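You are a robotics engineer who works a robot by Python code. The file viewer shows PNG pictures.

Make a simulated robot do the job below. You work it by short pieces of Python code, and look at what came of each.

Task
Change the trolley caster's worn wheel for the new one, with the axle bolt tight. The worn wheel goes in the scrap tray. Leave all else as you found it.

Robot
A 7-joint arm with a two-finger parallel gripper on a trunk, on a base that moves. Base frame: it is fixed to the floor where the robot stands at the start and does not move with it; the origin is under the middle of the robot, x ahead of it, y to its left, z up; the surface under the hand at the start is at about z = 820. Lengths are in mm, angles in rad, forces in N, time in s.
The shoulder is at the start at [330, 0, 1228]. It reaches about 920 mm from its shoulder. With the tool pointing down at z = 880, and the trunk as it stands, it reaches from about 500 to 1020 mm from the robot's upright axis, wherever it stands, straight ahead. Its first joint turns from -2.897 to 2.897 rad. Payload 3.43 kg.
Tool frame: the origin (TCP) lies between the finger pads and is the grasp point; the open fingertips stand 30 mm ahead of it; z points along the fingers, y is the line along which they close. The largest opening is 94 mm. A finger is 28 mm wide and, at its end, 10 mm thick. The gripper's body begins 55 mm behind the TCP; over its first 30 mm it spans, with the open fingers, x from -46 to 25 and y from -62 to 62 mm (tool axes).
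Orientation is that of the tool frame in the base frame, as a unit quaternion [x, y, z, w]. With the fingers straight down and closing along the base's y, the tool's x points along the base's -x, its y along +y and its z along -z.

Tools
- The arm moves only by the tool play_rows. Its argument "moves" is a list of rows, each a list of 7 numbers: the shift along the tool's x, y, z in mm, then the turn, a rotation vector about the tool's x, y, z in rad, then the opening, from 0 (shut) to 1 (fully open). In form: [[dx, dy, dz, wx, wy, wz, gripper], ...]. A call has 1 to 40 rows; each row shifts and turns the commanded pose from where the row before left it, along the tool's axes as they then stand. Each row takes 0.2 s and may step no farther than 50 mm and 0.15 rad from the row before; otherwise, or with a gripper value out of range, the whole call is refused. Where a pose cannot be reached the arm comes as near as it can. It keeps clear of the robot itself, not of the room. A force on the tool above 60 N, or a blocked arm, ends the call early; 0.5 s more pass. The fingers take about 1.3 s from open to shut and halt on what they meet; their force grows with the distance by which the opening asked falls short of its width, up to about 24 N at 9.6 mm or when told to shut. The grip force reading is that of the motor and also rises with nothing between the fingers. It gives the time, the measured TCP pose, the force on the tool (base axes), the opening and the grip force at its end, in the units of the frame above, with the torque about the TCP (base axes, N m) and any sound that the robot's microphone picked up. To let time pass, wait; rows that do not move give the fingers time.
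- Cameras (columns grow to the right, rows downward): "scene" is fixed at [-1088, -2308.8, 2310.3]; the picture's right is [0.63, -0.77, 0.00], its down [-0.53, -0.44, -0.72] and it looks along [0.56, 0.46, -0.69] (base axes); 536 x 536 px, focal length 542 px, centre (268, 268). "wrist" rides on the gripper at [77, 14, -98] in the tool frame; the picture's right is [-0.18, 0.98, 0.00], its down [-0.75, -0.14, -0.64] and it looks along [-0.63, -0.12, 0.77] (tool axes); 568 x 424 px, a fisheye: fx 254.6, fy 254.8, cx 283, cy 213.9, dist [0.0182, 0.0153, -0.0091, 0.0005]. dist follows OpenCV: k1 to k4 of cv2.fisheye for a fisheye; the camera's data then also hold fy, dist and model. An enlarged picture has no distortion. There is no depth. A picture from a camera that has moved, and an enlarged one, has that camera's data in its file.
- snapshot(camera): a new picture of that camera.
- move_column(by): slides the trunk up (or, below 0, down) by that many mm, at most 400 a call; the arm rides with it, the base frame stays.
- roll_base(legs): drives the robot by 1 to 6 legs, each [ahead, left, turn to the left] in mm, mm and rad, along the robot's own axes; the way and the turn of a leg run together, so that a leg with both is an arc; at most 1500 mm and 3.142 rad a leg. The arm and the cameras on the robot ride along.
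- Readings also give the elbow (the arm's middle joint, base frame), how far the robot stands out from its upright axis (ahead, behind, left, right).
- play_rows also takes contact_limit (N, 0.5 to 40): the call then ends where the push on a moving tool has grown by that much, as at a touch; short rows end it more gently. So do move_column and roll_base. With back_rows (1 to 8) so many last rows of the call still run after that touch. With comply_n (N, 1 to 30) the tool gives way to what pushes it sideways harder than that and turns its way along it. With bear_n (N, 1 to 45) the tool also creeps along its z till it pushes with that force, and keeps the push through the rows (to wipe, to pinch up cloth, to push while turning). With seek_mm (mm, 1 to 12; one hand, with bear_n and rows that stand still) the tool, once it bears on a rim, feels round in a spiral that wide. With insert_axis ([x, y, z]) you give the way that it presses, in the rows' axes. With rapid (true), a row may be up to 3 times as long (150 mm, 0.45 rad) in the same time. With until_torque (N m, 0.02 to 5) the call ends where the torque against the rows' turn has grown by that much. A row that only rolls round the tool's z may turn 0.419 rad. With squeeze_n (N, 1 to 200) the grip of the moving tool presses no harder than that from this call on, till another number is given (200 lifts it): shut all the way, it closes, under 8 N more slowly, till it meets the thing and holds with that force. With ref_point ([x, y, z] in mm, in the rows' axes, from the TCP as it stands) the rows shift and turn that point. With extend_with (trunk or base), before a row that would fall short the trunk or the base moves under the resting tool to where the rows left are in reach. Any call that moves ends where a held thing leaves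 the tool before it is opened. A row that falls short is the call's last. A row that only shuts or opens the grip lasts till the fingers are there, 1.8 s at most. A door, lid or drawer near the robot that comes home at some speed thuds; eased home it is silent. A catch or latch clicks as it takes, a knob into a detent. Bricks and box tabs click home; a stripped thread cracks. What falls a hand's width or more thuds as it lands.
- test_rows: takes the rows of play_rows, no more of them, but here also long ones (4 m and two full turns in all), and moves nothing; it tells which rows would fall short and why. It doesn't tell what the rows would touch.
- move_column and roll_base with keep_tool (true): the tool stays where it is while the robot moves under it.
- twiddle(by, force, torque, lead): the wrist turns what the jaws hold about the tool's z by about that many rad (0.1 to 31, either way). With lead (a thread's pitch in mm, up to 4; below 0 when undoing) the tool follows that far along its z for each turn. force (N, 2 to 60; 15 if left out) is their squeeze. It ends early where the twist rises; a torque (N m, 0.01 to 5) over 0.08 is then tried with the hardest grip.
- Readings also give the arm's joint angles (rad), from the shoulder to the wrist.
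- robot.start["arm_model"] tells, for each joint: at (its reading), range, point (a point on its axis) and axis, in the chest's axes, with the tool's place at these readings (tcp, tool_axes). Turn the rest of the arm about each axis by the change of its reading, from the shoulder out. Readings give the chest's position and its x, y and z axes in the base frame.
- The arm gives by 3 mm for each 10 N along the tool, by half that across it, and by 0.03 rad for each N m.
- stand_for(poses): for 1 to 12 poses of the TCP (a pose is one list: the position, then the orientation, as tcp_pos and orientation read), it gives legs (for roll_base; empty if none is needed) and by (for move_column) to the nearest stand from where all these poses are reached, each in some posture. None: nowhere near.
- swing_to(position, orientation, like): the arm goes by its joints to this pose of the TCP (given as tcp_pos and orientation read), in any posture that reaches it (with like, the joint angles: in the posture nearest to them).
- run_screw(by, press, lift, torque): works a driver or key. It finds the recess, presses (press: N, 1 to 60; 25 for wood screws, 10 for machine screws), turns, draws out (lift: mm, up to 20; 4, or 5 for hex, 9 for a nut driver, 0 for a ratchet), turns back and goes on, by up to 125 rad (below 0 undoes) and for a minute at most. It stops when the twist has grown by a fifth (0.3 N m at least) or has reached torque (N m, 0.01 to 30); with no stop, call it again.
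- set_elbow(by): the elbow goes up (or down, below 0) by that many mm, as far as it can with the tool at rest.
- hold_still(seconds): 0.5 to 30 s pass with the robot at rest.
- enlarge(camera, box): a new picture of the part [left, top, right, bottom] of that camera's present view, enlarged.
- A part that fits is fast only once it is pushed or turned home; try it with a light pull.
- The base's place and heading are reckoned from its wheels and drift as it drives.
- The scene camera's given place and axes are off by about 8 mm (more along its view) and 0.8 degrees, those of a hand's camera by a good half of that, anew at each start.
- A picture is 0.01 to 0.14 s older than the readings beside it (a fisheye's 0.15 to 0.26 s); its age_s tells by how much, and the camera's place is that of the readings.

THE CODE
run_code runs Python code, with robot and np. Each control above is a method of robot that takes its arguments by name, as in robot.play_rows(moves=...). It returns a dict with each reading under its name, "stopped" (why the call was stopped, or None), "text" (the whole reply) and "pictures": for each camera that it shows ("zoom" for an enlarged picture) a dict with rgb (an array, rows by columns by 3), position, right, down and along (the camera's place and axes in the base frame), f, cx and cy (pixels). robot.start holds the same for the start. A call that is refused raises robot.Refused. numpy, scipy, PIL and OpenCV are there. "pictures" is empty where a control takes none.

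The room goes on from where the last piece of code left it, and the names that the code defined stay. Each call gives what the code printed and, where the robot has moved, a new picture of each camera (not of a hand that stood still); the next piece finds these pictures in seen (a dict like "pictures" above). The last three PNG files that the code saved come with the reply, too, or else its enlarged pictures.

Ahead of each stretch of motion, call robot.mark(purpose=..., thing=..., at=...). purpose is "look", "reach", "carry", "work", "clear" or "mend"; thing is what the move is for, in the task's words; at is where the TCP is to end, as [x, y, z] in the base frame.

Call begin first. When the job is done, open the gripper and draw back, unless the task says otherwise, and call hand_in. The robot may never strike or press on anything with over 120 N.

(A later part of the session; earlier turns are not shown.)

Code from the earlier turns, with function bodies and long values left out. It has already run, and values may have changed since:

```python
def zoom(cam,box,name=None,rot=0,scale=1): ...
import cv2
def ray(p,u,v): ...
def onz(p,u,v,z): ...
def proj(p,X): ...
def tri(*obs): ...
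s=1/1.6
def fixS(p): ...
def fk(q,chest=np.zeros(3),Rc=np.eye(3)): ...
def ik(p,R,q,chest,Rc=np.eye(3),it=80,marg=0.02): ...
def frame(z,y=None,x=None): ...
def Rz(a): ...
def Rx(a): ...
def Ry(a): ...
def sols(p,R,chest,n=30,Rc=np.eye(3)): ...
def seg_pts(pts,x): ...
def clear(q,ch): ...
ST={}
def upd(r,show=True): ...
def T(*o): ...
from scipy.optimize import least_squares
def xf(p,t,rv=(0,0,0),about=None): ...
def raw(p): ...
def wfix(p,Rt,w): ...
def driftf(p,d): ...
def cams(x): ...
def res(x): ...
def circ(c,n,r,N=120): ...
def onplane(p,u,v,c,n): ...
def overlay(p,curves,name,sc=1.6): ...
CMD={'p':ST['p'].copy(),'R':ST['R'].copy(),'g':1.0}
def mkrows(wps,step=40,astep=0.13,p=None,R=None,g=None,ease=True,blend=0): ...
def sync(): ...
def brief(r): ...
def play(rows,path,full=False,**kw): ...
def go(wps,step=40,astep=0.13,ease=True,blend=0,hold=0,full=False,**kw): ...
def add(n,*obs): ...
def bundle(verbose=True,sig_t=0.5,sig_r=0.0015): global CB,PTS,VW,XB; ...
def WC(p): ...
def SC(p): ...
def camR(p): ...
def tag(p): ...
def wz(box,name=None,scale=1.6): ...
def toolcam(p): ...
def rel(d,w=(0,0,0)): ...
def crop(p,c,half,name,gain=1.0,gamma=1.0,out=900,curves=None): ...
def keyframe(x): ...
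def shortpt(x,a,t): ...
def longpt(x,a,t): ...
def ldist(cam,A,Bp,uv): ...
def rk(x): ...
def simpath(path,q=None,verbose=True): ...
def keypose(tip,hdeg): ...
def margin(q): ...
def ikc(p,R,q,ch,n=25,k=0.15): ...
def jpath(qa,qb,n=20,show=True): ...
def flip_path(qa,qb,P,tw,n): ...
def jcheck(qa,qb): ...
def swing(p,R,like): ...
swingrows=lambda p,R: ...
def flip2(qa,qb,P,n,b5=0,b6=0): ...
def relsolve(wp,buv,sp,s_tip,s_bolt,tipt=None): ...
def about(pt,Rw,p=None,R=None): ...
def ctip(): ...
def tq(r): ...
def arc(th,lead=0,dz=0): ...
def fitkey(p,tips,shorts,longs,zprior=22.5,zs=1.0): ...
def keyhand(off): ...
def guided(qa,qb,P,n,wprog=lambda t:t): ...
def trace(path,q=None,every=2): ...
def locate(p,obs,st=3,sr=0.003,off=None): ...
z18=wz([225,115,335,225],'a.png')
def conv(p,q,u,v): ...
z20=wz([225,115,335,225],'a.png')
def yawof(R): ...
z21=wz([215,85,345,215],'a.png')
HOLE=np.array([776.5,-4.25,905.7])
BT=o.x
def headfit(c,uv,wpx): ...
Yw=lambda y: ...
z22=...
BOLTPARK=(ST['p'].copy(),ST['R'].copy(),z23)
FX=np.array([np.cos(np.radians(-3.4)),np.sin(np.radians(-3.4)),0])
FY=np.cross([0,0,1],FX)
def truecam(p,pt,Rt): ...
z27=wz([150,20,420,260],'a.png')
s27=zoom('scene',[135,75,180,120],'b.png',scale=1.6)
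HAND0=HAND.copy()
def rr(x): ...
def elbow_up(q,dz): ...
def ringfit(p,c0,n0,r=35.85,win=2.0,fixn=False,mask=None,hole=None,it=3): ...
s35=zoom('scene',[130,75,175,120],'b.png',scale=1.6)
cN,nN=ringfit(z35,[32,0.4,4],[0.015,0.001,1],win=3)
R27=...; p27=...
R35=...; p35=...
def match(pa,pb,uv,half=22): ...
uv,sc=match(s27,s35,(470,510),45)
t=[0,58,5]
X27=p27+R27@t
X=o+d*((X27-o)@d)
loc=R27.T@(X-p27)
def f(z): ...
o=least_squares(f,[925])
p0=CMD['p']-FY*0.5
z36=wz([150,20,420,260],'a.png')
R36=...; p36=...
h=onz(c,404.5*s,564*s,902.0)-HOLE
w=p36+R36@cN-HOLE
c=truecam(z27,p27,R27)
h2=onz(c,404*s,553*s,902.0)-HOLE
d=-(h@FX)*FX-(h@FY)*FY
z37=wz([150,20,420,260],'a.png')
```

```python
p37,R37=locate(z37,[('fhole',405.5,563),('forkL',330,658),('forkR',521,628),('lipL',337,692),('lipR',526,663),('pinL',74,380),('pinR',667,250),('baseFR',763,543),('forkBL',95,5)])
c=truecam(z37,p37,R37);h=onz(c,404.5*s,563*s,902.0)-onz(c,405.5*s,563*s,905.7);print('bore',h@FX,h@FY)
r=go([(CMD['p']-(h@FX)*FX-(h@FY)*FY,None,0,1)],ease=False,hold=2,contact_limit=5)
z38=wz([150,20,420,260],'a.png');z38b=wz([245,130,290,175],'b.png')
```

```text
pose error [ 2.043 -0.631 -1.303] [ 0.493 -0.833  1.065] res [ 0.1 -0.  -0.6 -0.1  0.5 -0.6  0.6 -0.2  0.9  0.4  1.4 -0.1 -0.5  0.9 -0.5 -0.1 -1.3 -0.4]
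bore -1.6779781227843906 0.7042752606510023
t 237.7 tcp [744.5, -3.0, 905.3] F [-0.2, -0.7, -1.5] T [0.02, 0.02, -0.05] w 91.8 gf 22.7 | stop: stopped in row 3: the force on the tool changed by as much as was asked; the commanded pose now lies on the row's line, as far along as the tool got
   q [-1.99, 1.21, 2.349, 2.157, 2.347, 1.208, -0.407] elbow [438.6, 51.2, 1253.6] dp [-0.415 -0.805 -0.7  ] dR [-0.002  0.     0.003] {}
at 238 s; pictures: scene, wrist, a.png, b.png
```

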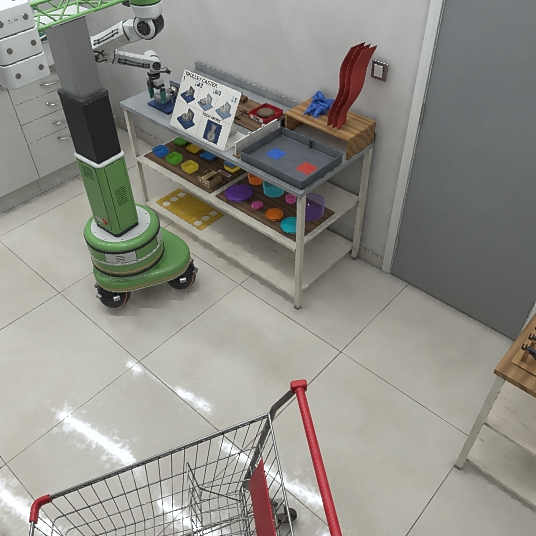

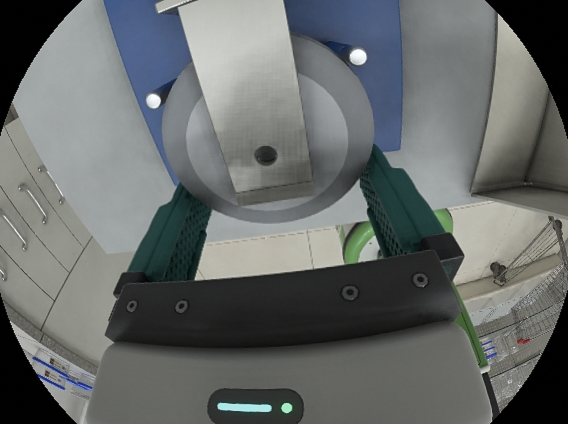

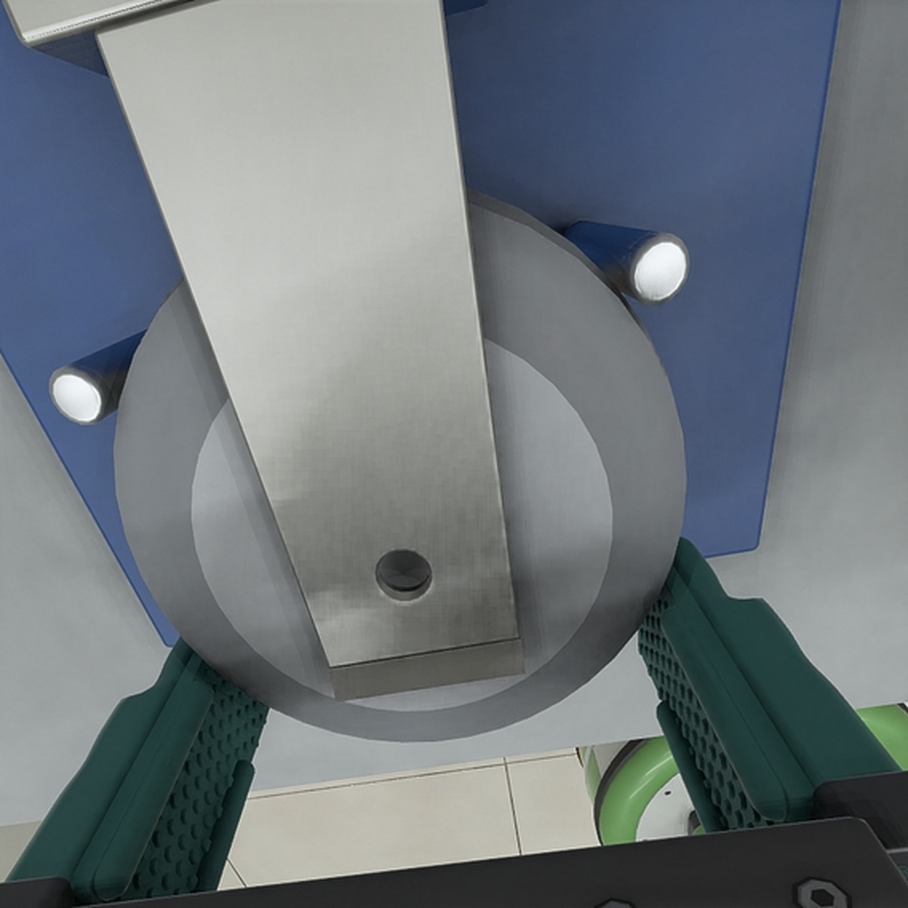

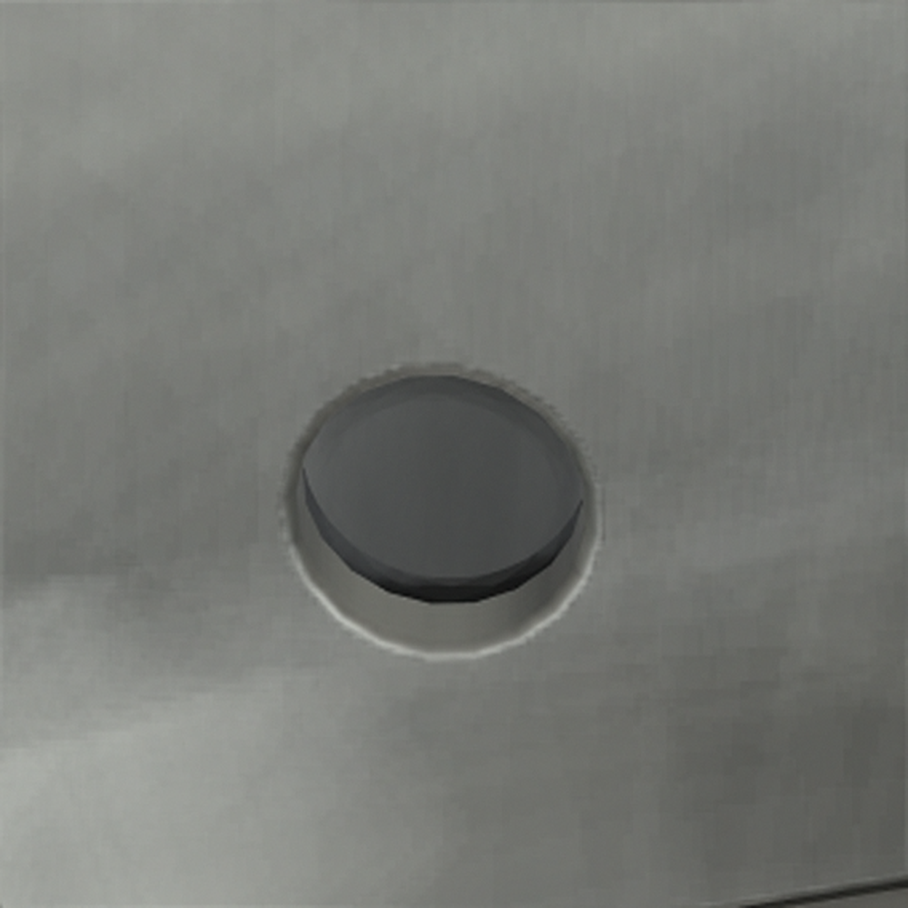

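```python
robot.mark(purpose='clear',thing='new wheel',at=list(map(float,CMD['p']-FX*9+[0,0,55])))
r=go([(CMD['p'],None,1.0)],ease=False)
p0=CMD['p'].copy()
r=go([(p0-FX*9,None,1.0,5),(p0-FX*9+[0,0,55],None,1.0,20)],blend=0.4)
z39=wz([170,0,370,200],'a.png');z39b=wz([245,70,290,115],'b.png')
HAND=np.vstack([HAND0,[[x,y,30] for x in(-14,14) for y in(-57,57)]])
sync()
pk=BOLTPARK[0]+[-1,0,38];RBk=Yw(215)
wps=[(CMD['p']+[40,0,40],Yw(178),0.9,30),([940,-30,1015],Yw(190),0.5),([1050,-220,1000],Yw(205),0.25),(pk+[-4,6,25],RBk,0.25),(pk,RBk,0.25,20)]
rows,path=mkrows(wps,step=45,blend=1.2);trace(path);t=robot.test_rows(moves=rows)['text'];print(t)
```

```text
t 238.4 tcp [744.6, -2.8, 905.1] F [0.4, -0.2, -0.7] T [-0.01, -0.02, 0.02] w 94.0 gf 0.0 | stop: None
   q [-1.988, 1.21, 2.349, 2.155, 2.346, 1.208, -0.407] elbow [438.6, 51.2, 1253.6] dp [ 0.1  0.2 -0.2] dR [ 0. -0. -0.] {'mean force': [-0.09, -0.24, -0.1]}
t 240.2 tcp [736.6, -1.3, 960.9] F [-0.2, 0.0, 0.4] T [0.02, 0.0, 0.01] w 94.0 gf 0.1 | stop: None
   q [-2.018, 1.314, 2.283, 2.297, 2.262, 1.26, -0.429] elbow [421.5, 60.3, 1287.7] dp [1.084 1.166 0.6  ] dR [ 0. -0. -0.] {}
[747.  -1. 971.] [-0. -0. -1.] [-2.    1.32  2.25  2.31  2.24  1.28 -0.45] 220 126 941
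[ 804.   -7. 1001.] [ 0. -0. -1.] [-1.85  1.31  2.11  2.28  2.13  1.36 -0.55] 221 125 971
[ 887.  -21. 1010.] [ 0.  0. -1.] [-1.63  1.26  1.96  2.13  2.05  1.43 -0.71] 230 115 980
[ 955.  -61. 1012.] [ 0.  0. -1.] [-1.41  1.21  1.87  2.01  2.03  1.47 -0.88] 227 135 982
[1001. -135. 1007.] [ 0.  0. -1.] [-1.21  1.15  1.82  1.94  2.05  1.51 -1.12] 200 169 977
[1043. -211.  998.] [ 0.  0. -1.] [-0.99  1.1   1.75  1.83  2.07  1.53 -1.32] 177 173 968
[1075. -286.  977.] [ 0.  0. -1.] [-0.76  1.05  1.69  1.67  2.1   1.52 -1.51] 150 202 947
[1091. -323.  950.] [ 0.  0. -1.] [-0.64  1.02  1.67  1.53  2.12  1.46 -1.57] 134 220 920
[1092. -324.  943.] [ 0.  0. -1.] [-0.63  1.01  1.68  1.51  2.13  1.45 -1.56] 131 222 913
every row is in reach
at 240 s; pictures: scene, wrist, a.png, b.png
```

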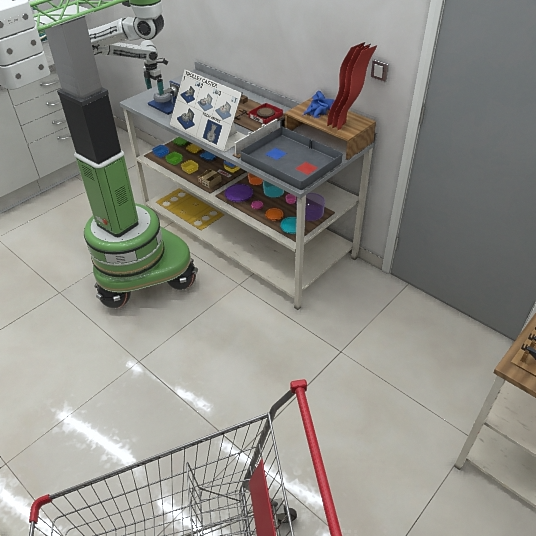

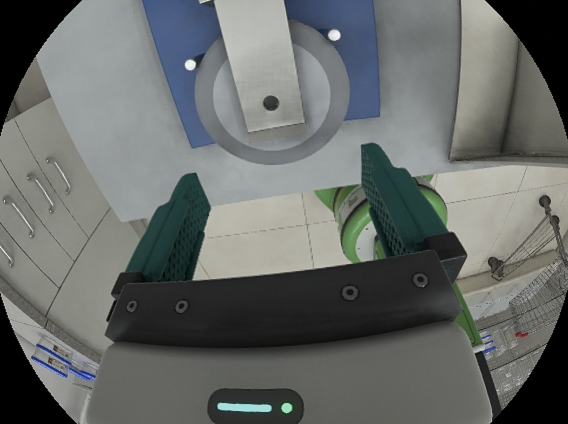

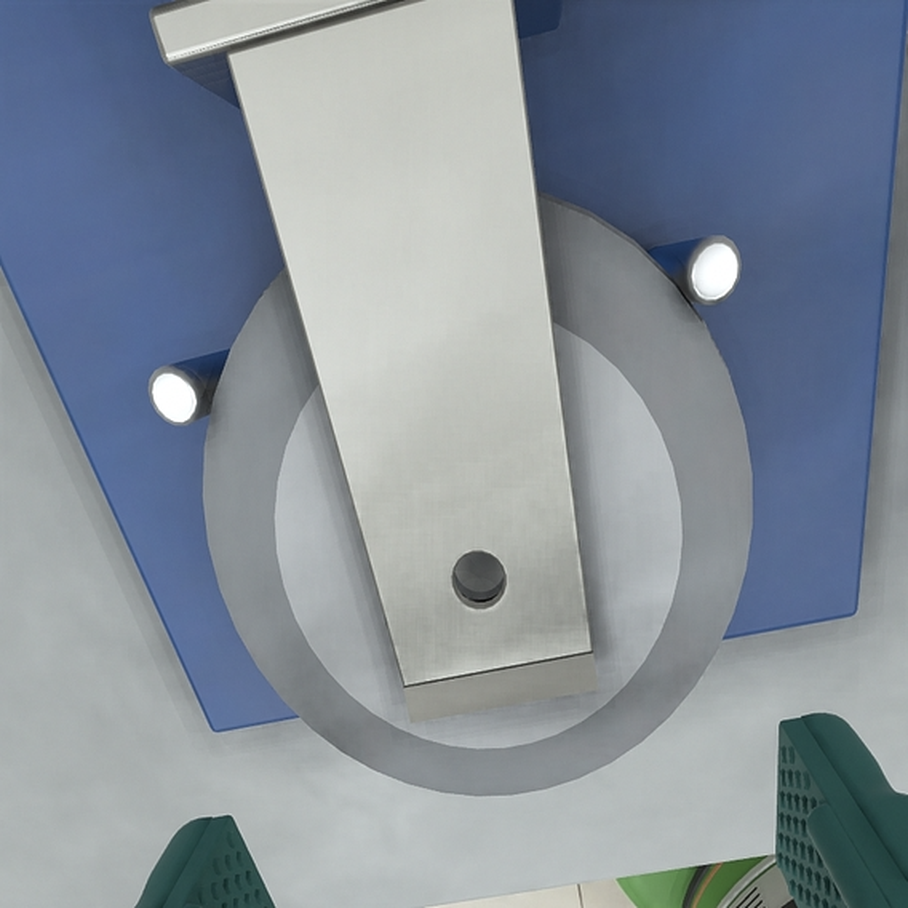

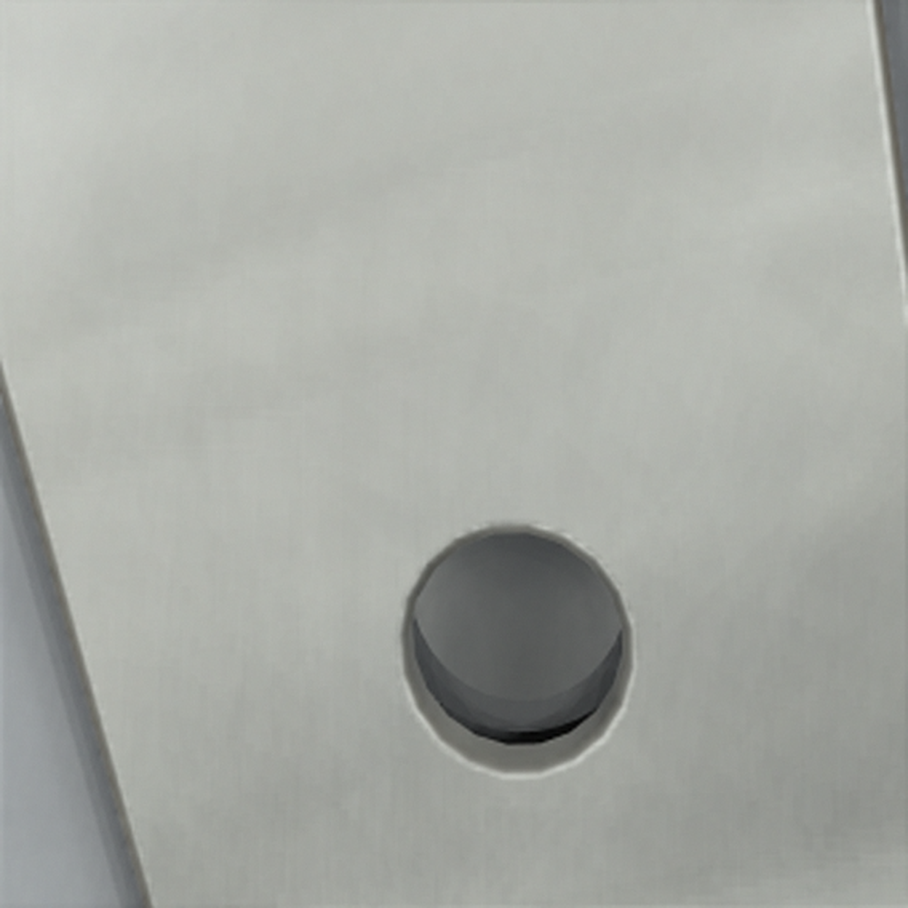

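```python
RBk=Yw(150)
wps=[(CMD['p']+[40,0,40],Yw(174),0.9,30),([940,-30,1015],Yw(165),0.45),([1050,-220,1000],Yw(155),0.25),(pk+[-4,6,25],RBk,0.25),(pk,RBk,0.25,20)]
rows,path=mkrows(wps,step=45,blend=1.2);q=simpath(path);t=robot.test_rows(moves=rows)['text'];print(t,max((p+HAND0@R.T)[:,0].max() for p,R,g in path))
robot.mark(purpose='reach',thing='axle bolt',at=list(map(float,BOLTPARK[0])))
if t.startswith('every') and clear(q,ST['ch'])>130:
    r=play(rows,path)
    z40=wz([195,55,375,235],'a.png');s40=zoom('scene',[225,80,265,120],'b.png',scale=1.6)
```

```text
rows 16 err 0.0001 arm-card 166 hand-card 124 margin 0.26 q [-0.613  1.14   1.824  1.525  2.004  1.322 -0.499] elbow [ 843.403 -106.988 1244.523]
every row is in reach 1191.0627944162882
t 243.9 tcp [1092.0, -326.4, 943.7] F [-0.1, 0.5, 0.6] T [0.0, 0.01, -0.06] w 24.3 gf 0.2 | stop: None
   q [-0.611, 1.145, 1.829, 1.531, 2.004, 1.316, -0.508] elbow [845.1, -106.0, 1246.3] dp [ 0.2 -2.1  0.7] dR [-0.001 -0.002  0.002] {}
at 244 s; pictures: scene, wrist, a.png, b.png
```

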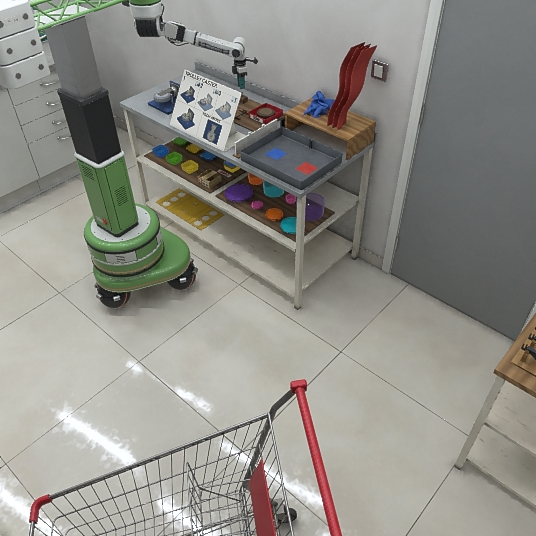

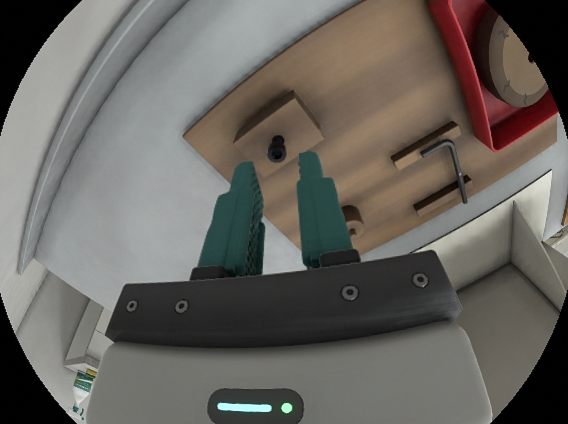

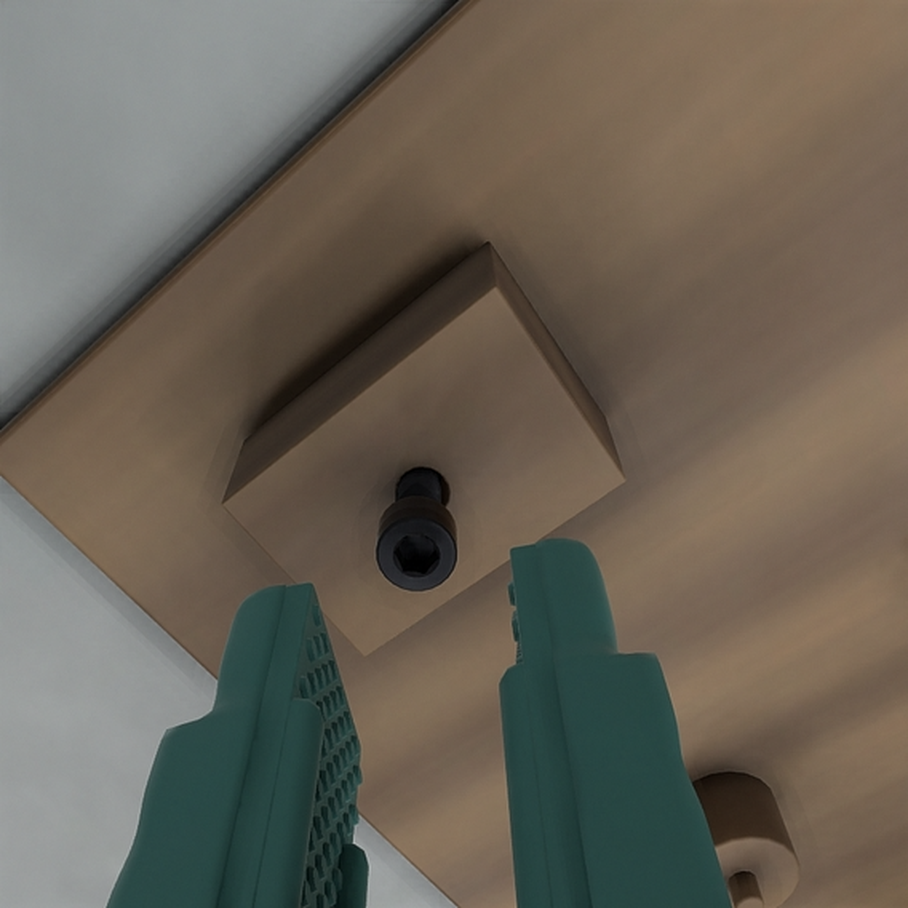

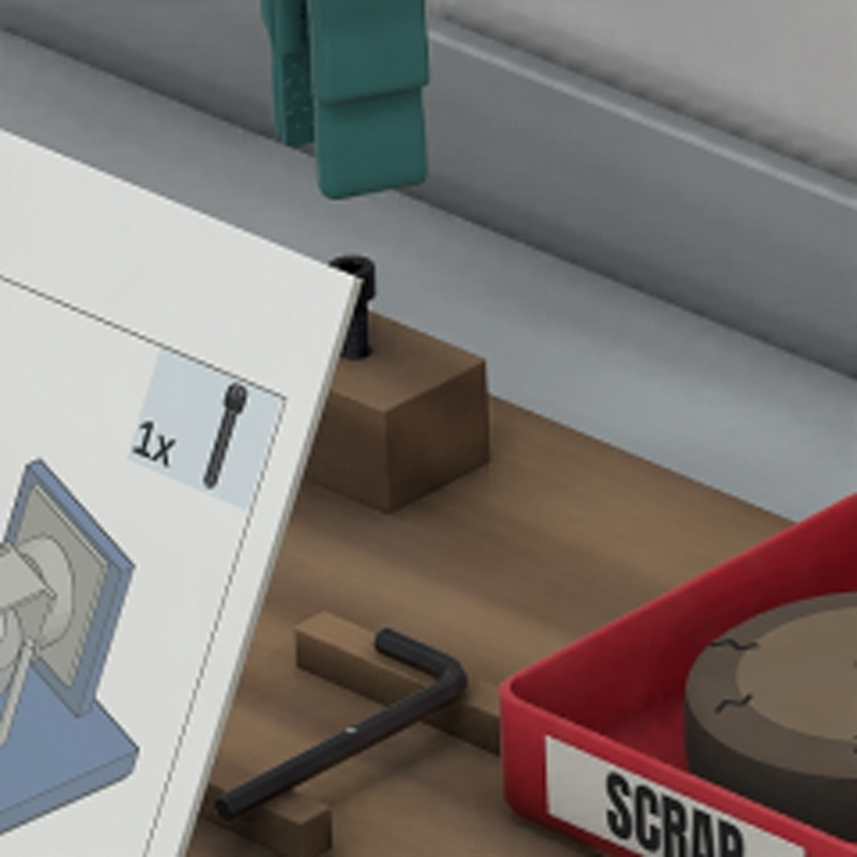

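```python
pt,Rt=locate(z40,[('blk2',497,287),('blk1',626,481),('blk4',223,503),('blk3',365,656),('peg',745,893)][:4])
c=truecam(z40,pt,Rt);H=onz(c,416.5*s,555*s,886.5);Ht=Rt.T@(H-pt);print(pt,H,Ht,Rt[:,2])
print('width check',np.ptp([proj(c,X)[0]*1.6 for X in circ(H,[0,0,1],6.5)]),457-376)
```

```text
pose error [-1.434 -0.258  1.315] [-0.306  0.272 -0.781] res [ 0.  -0.1  0.2  0.6 -0.  -0.2 -0.1 -0.2]
[1089.417 -325.963  944.562] [1091.944 -325.243  886.5  ] [ 1.702 -1.846 58.067] [ 0.002 -0.    -1.   ]
width check 82.50927111457804 81
at 244 s; pictures: none, as the robot has not moved
```

```python
p,R=rel([0.6,-1.3,37])
r=go([(p,R,0.22)],step=14,hold=1)
z41=wz([225,115,335,225],'a.png')
```

```text
t 245.2 tcp [1091.2, -323.3, 906.7] F [0.9, 0.3, 0.7] T [0.0, 0.0, 0.0] w 21.0 gf 0.1 | stop: None
   q [-0.585, 1.098, 1.857, 1.436, 2.028, 1.253, -0.471] elbow [840.2, -117.9, 1228.8] dp [-1.77   0.174  0.7  ] dR [-0.001 -0.002 -0.   ] {}
at 245 s; pictures: scene, wrist, a.png
```

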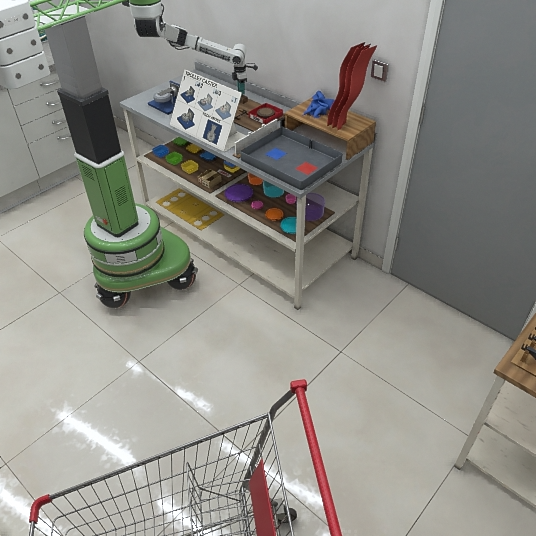

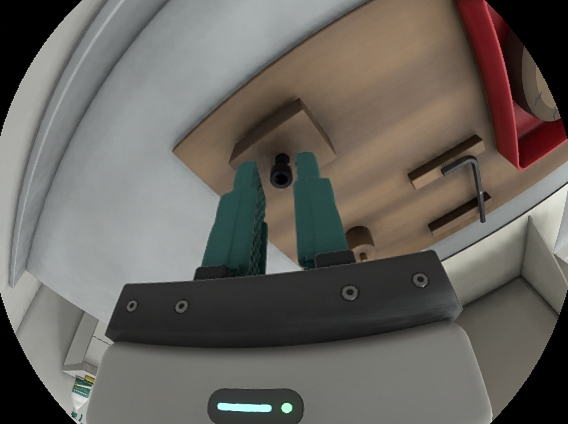

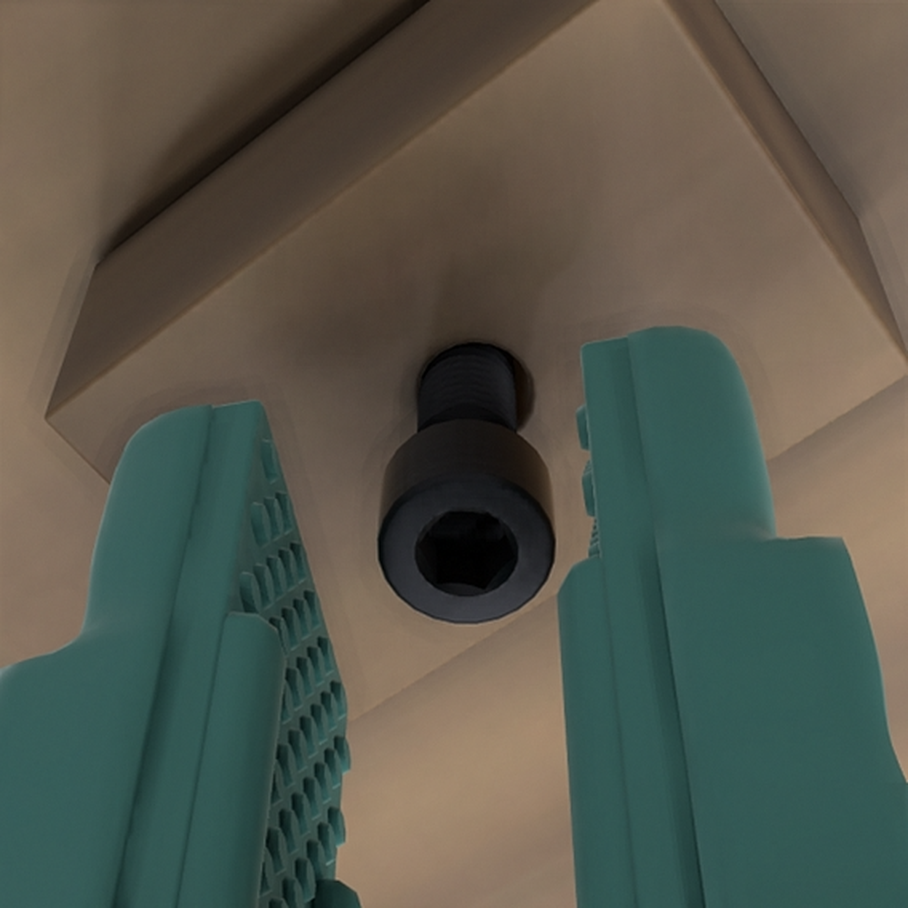

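```python
def headfit2(p,uv,wpx,zp=24.5,zs=2.5):
    c=toolcam(p)
    def f(X):
        a=np.array([proj(c,P)*1.6 for P in circ(X,[0,0,1],6.5,60)])
        return np.r_[proj(c,X)*1.6-uv,(a[:,0].max()-a[:,0].min()-wpx)/1.0,(X[2]-zp)/zs]
    return least_squares(f,[0,0,23]).x
print('ref',headfit2(z18,(469,586),175),headfit2(z20,(455,581),178))
Ht=headfit2(z41,(466,553),177);print(Ht)
pt,Rt=locate(z41,[('blk4',46,418),('blk1',910,372),('hole',477,397)])
print('hole in tool',Rt.T@(PTS['hole']-pt))
```

```text
ref [-1.459  0.819 25.598] [ 0.242  0.086 23.888]
[ 1.296  1.106 25.751]
pose error [-1.686 -0.374  2.505] [-1.505  1.195 -2.955] res [ 0.2 -0.6  0.4  1.2 -0.7 -0.5]
hole in tool [ 2.182  2.093 48.01 ]
at 245 s; pictures: none, as the robot has not moved
```

```python
p,R=rel([1.5,1.5,1.8])
r=go([(p,R,0.2,1.5)],ease=False)
r=go([(CMD['p'],None,0.0)],ease=False,hold=1)
robot.mark(purpose='carry',thing='axle bolt',at=[776.5,-4.3,990])
r=go([(CMD['p']+[0,0,52],None,0.0,9)],contact_limit=6)
z42=wz([225,115,335,225],'a.png');s42=zoom('scene',[225,80,265,120],'b.png',scale=1.6)
```

```text
t 246.3 tcp [1092.7, -324.6, 904.7] F [0.4, 0.0, 0.1] T [-0.04, 0.03, -0.01] w 19.4 gf 0.0 | stop: None
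   q [-0.578, 1.096, 1.857, 1.428, 2.028, 1.25, -0.471] elbow [842.2, -120.4, 1228.8] dp [-0.819  0.923  0.5  ] dR [-0.001 -0.002 -0.   ] {}
t 247.3 tcp [1092.1, -326.9, 903.9] F [-0.5, -0.4, -0.4] T [-0.01, 0.01, -0.02] w 12.0 gf 23.9 | stop: None
   q [-0.578, 1.094, 1.857, 1.429, 2.03, 1.25, -0.473] elbow [843.1, -121.0, 1227.6] dp [-1.419 -1.377 -0.3  ] dR [-0.002 -0.001 -0.   ] {'mean force': [-0.19, -0.07, 0.11]}
t 249.9 tcp [1092.1, -326.5, 955.8] F [-0.4, 0.3, -0.5] T [0.03, 0.03, 0.02] w 12.0 gf 24.3 | stop: None
   q [-0.614, 1.166, 1.82, 1.552, 1.986, 1.332, -0.513] elbow [847.9, -104.0, 1252.2] dp [-1.419 -0.977 -0.4  ] dR [-0.002 -0.001  0.002] {}
at 250 s; pictures: scene, wrist, a.png, b.png
```

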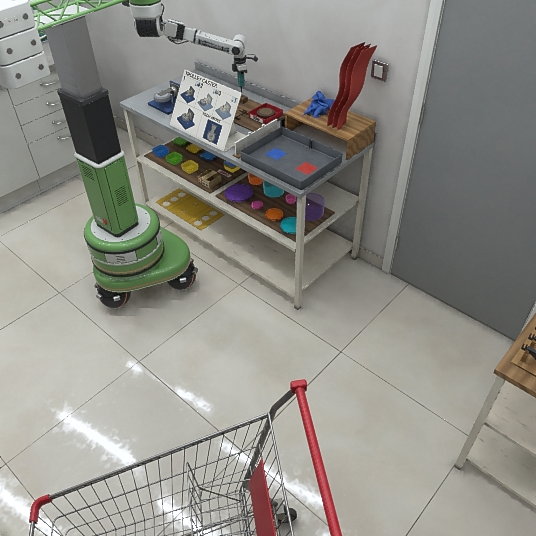

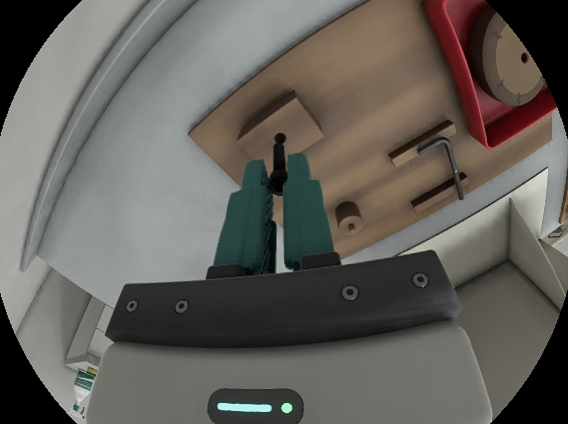

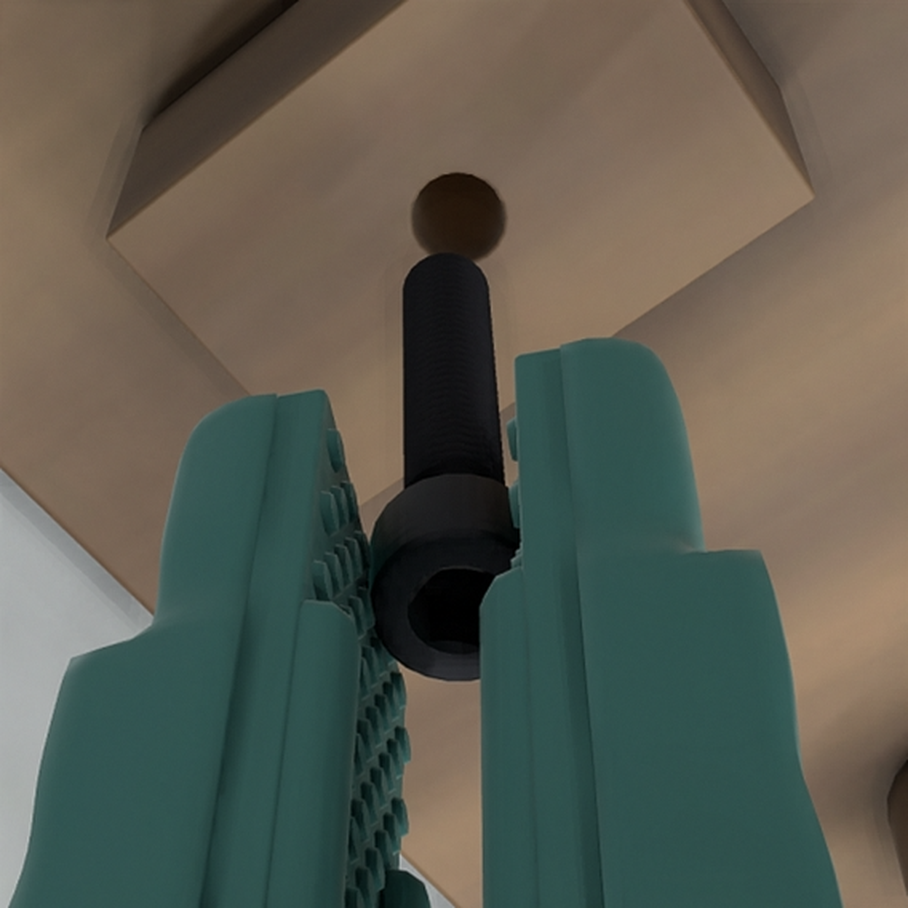

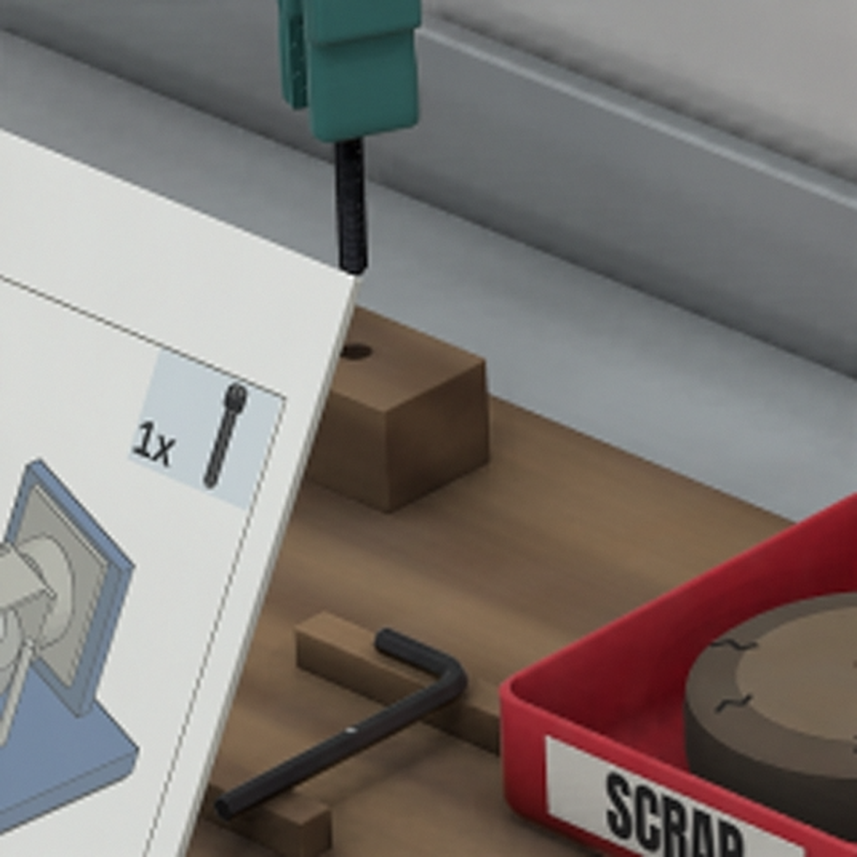

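```python
def tipfit(p,u,vtop,z):
    c=toolcam(p)
    def f(x):
        X=np.array([x[0],x[1],z]);a=np.array([proj(c,P)*1.6 for P in np.vstack([circ(X-[0,0,1],[0,0,1],4,60),circ(X,[0,0,1],3.1,60)])])
        return [proj(c,X)[0]*1.6-u,a[:,1].min()-vtop]
    o=least_squares(f,[0,0]);return np.array([*o.x,z])
print('old',tipfit(z22,431,485,76.7),tipfit(z21,458,420,76.7),BT)
BH=headfit2(z42,(460,608),179,zp=22.5,zs=1.0);BT2=tipfit(z42,446,253,BH[2]+53.3);print(BH,BT2)
HAND=np.vstack([HAND0,[BT2]])
sync()
RB=Yw(150);pB=HOLE+[0,0,13]-RB@BT2
wps=[(CMD['p']+[-10,25,45],RB,0,30),([1030,-170,1030],RB,0),([930,-20,1045],RB,0),(pB+[12,0,38],RB,0),(pB,RB,0,20)]
rows,path=mkrows(wps,step=45,blend=1.2);q=simpath(path);t=robot.test_rows(moves=rows)['text'];print(t)
if t.startswith('every'):
    r=play(rows,path)
    z43=wz([200,60,380,240],'a.png');s43=zoom('scene',[150,75,175,100],'b.png',scale=1.6)
```

```text
old [ 1.295  0.352 76.7  ] [ 1.27  0.32 76.7 ] [ 1.579  0.342 76.678]
[-0.969  0.235 22.094] [-0.637 -1.125 75.394]
rows 16 err 0.0001 arm-card 182 hand-card 112 margin 0.23 q [-1.894  1.371  2.193  2.314  2.16   1.28  -0.049] elbow [ 464.743   81.445 1313.575]
every row is in reach
t 253.4 tcp [776.3, -3.8, 995.0] F [-0.2, 0.0, 0.5] T [0.01, 0.0, 0.0] w 12.0 gf 24.0 | stop: None
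   q [-1.901, 1.375, 2.183, 2.323, 2.154, 1.283, -0.044] elbow [462.3, 82.0, 1312.4] dp [-0.19   1.743  0.906] dR [-0.002 -0.001 -0.   ] {}
at 253 s; pictures: scene, wrist, a.png, b.png
```

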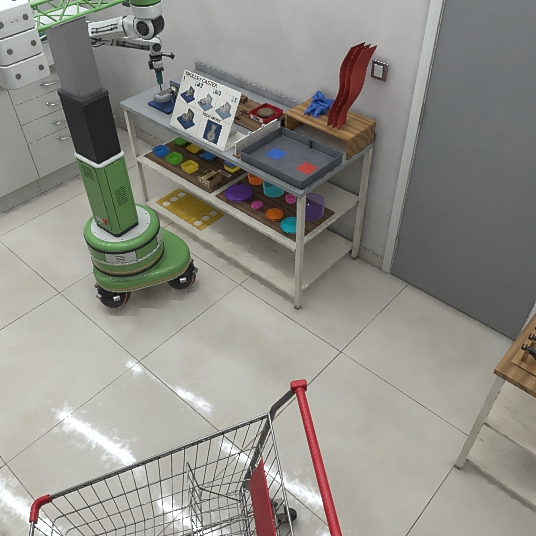

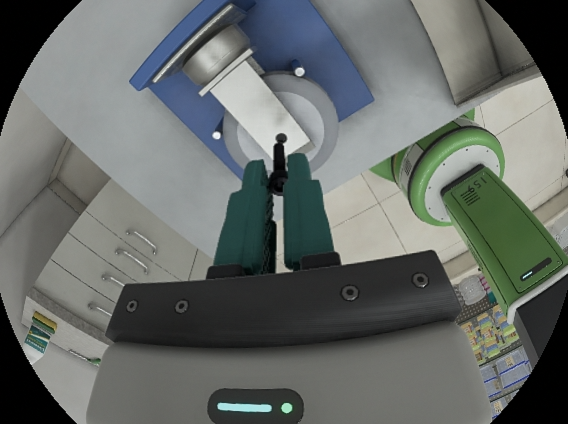

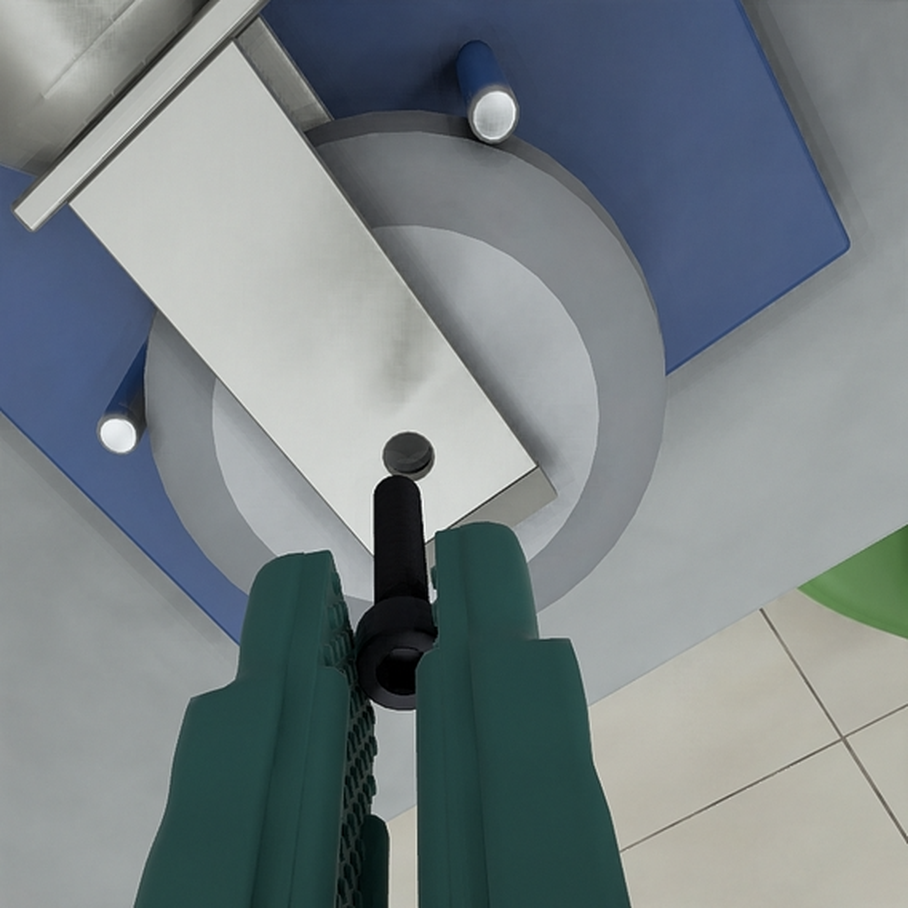

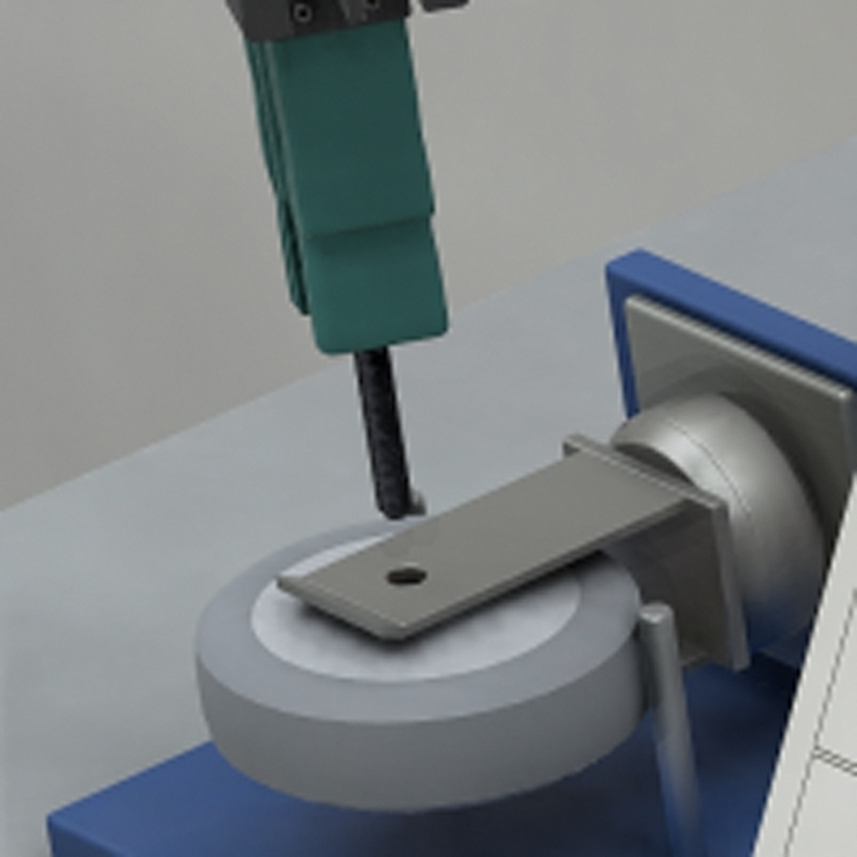

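```python
pt,Rt=locate(z43,[('fhole',408.5,455.5),('forkR',536,466),('lipR',557,494),('pinR',494,113),('pinL',118,435),('forkBR',235,40),('forkBL',69,204),('baseFR',849,248)])
print('tip by wrist',pt+Rt@BT2-HOLE,tipfit(z43,397,476,BT2[2]),BT2,'bolt axis',Rt@(BT2-BH)/53.3,'tool z',Rt[:,2])
Hn,tip=relsolve(z43,(408.5,455.5),s43,(395,513),(406,575),tipt=BT2)
```

```text
pose error [ 2.488 -1.458  5.106] [-1.365 -0.176  0.105] res [ 0.1 -0.   0.3 -0.5  0.4  1.2 -0.1  0.9  0.6 -0.9 -0.6 -0.4 -0.5 -0.1  0.1 -0.3]
tip by wrist [ 2.286  0.711 19.826] [-0.763 -1.145 75.394] [-0.637 -1.125 75.394] bolt axis [ 0.02   0.018 -1.   ] tool z [ 0.002 -0.001 -1.   ]
bolt [775.63   -3.885 906.692] tip [776.284  -1.978 920.422] diff [ -0.654  -1.907 -13.73 ] res [-0.233  1.363  1.232  0.351] scene tip px [388.787 512.576]
at 253 s; pictures: none, as the robot has not moved
```

```python
r=upd(robot.hold_still(seconds=0.5),False);brief(r)
z43=wz([200,60,380,240],'a.png');s43=zoom('scene',[150,75,175,100],'b.png',scale=1.6)
```

```text
t 253.9 tcp [776.4, -3.8, 994.7] F [0.1, -0.2, 0.0] T [0.01, 0.04, 0.02] w 12.0 gf 23.9 | stop: None
   q [-1.901, 1.375, 2.183, 2.321, 2.154, 1.283, -0.044] elbow [461.6, 79.2, 1312.4] dp [-0.09   1.743  0.606] dR [-0.002 -0.001 -0.   ] {'mean force': [-0.05, 0.11, -0.06]}
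at 254 s; pictures: scene, wrist, a.png, b.png
```

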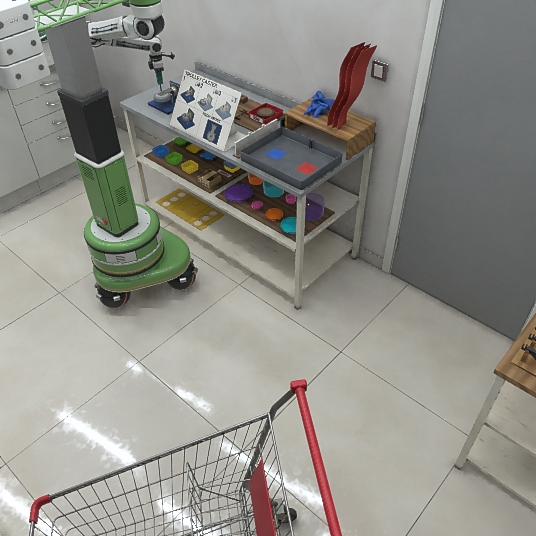

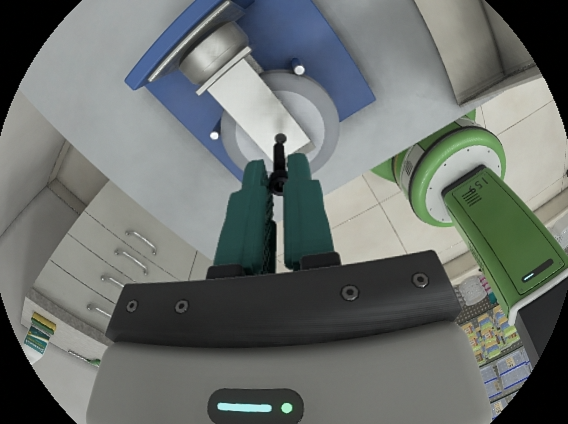

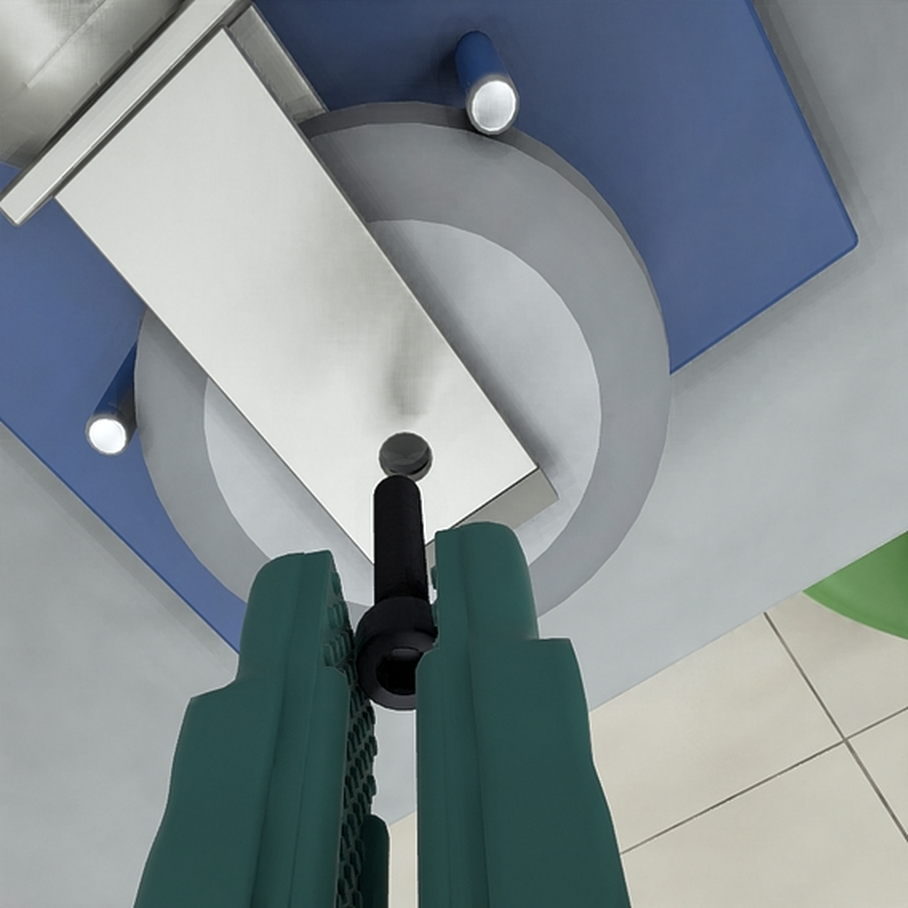

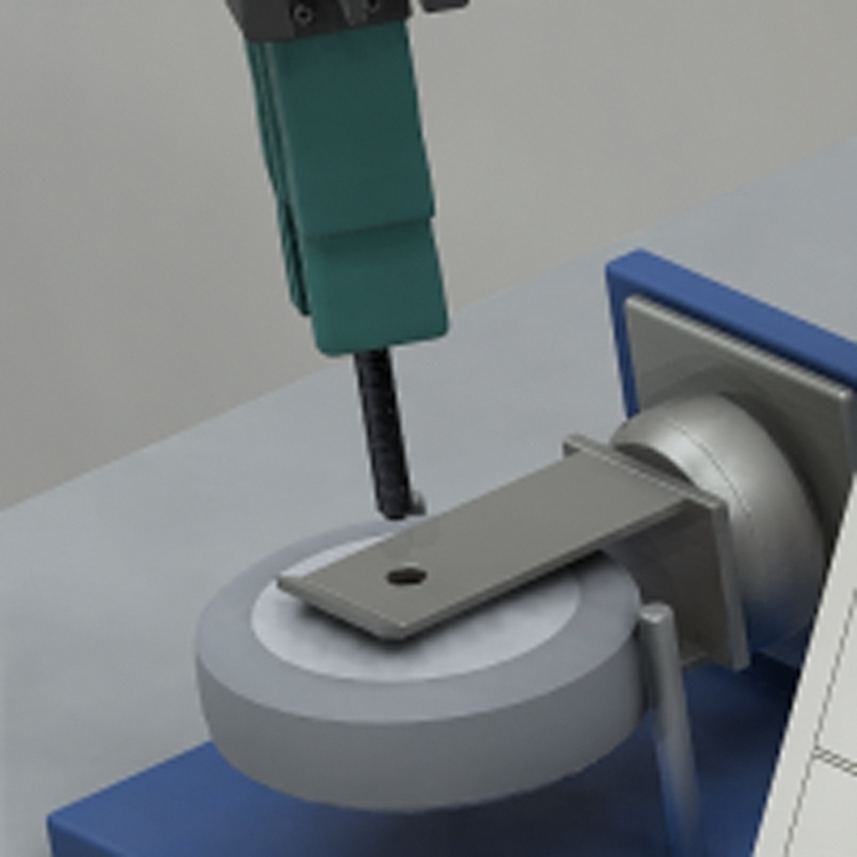

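```python
pt,Rt=locate(z43,[('fhole',405.5,456),('forkR',537,467),('lipR',558,497),('pinR',493,104),('pinL',107,435),('forkBR',226,27),('forkBL',55,198),('baseFR',857,244)])
d1=HOLE-(pt+Rt@BT2);print('by wrist',d1)
Hn,tip=relsolve(z43,(405.5,456),s43,(395,515),(406,575),tipt=BT2)
```

```text
pose error [ 0.691 -0.766  0.39 ] [-0.795 -0.149  0.288] res [ 0.2  0.2  0.  -0.3  0.4  0.7  0.1  0.8  1.  -0.7 -0.8 -0.2 -0.4 -0.3 -0.2 -0.2]
by wrist [ -0.502  -1.563 -14.744]
bolt [775.999  -3.391 906.549] tip [776.3    -1.861 920.056] diff [ -0.301  -1.53  -13.507] res [-0.215  1.257  1.137  0.326] scene tip px [388.714 513.978]
at 254 s; pictures: none, as the robot has not moved
```

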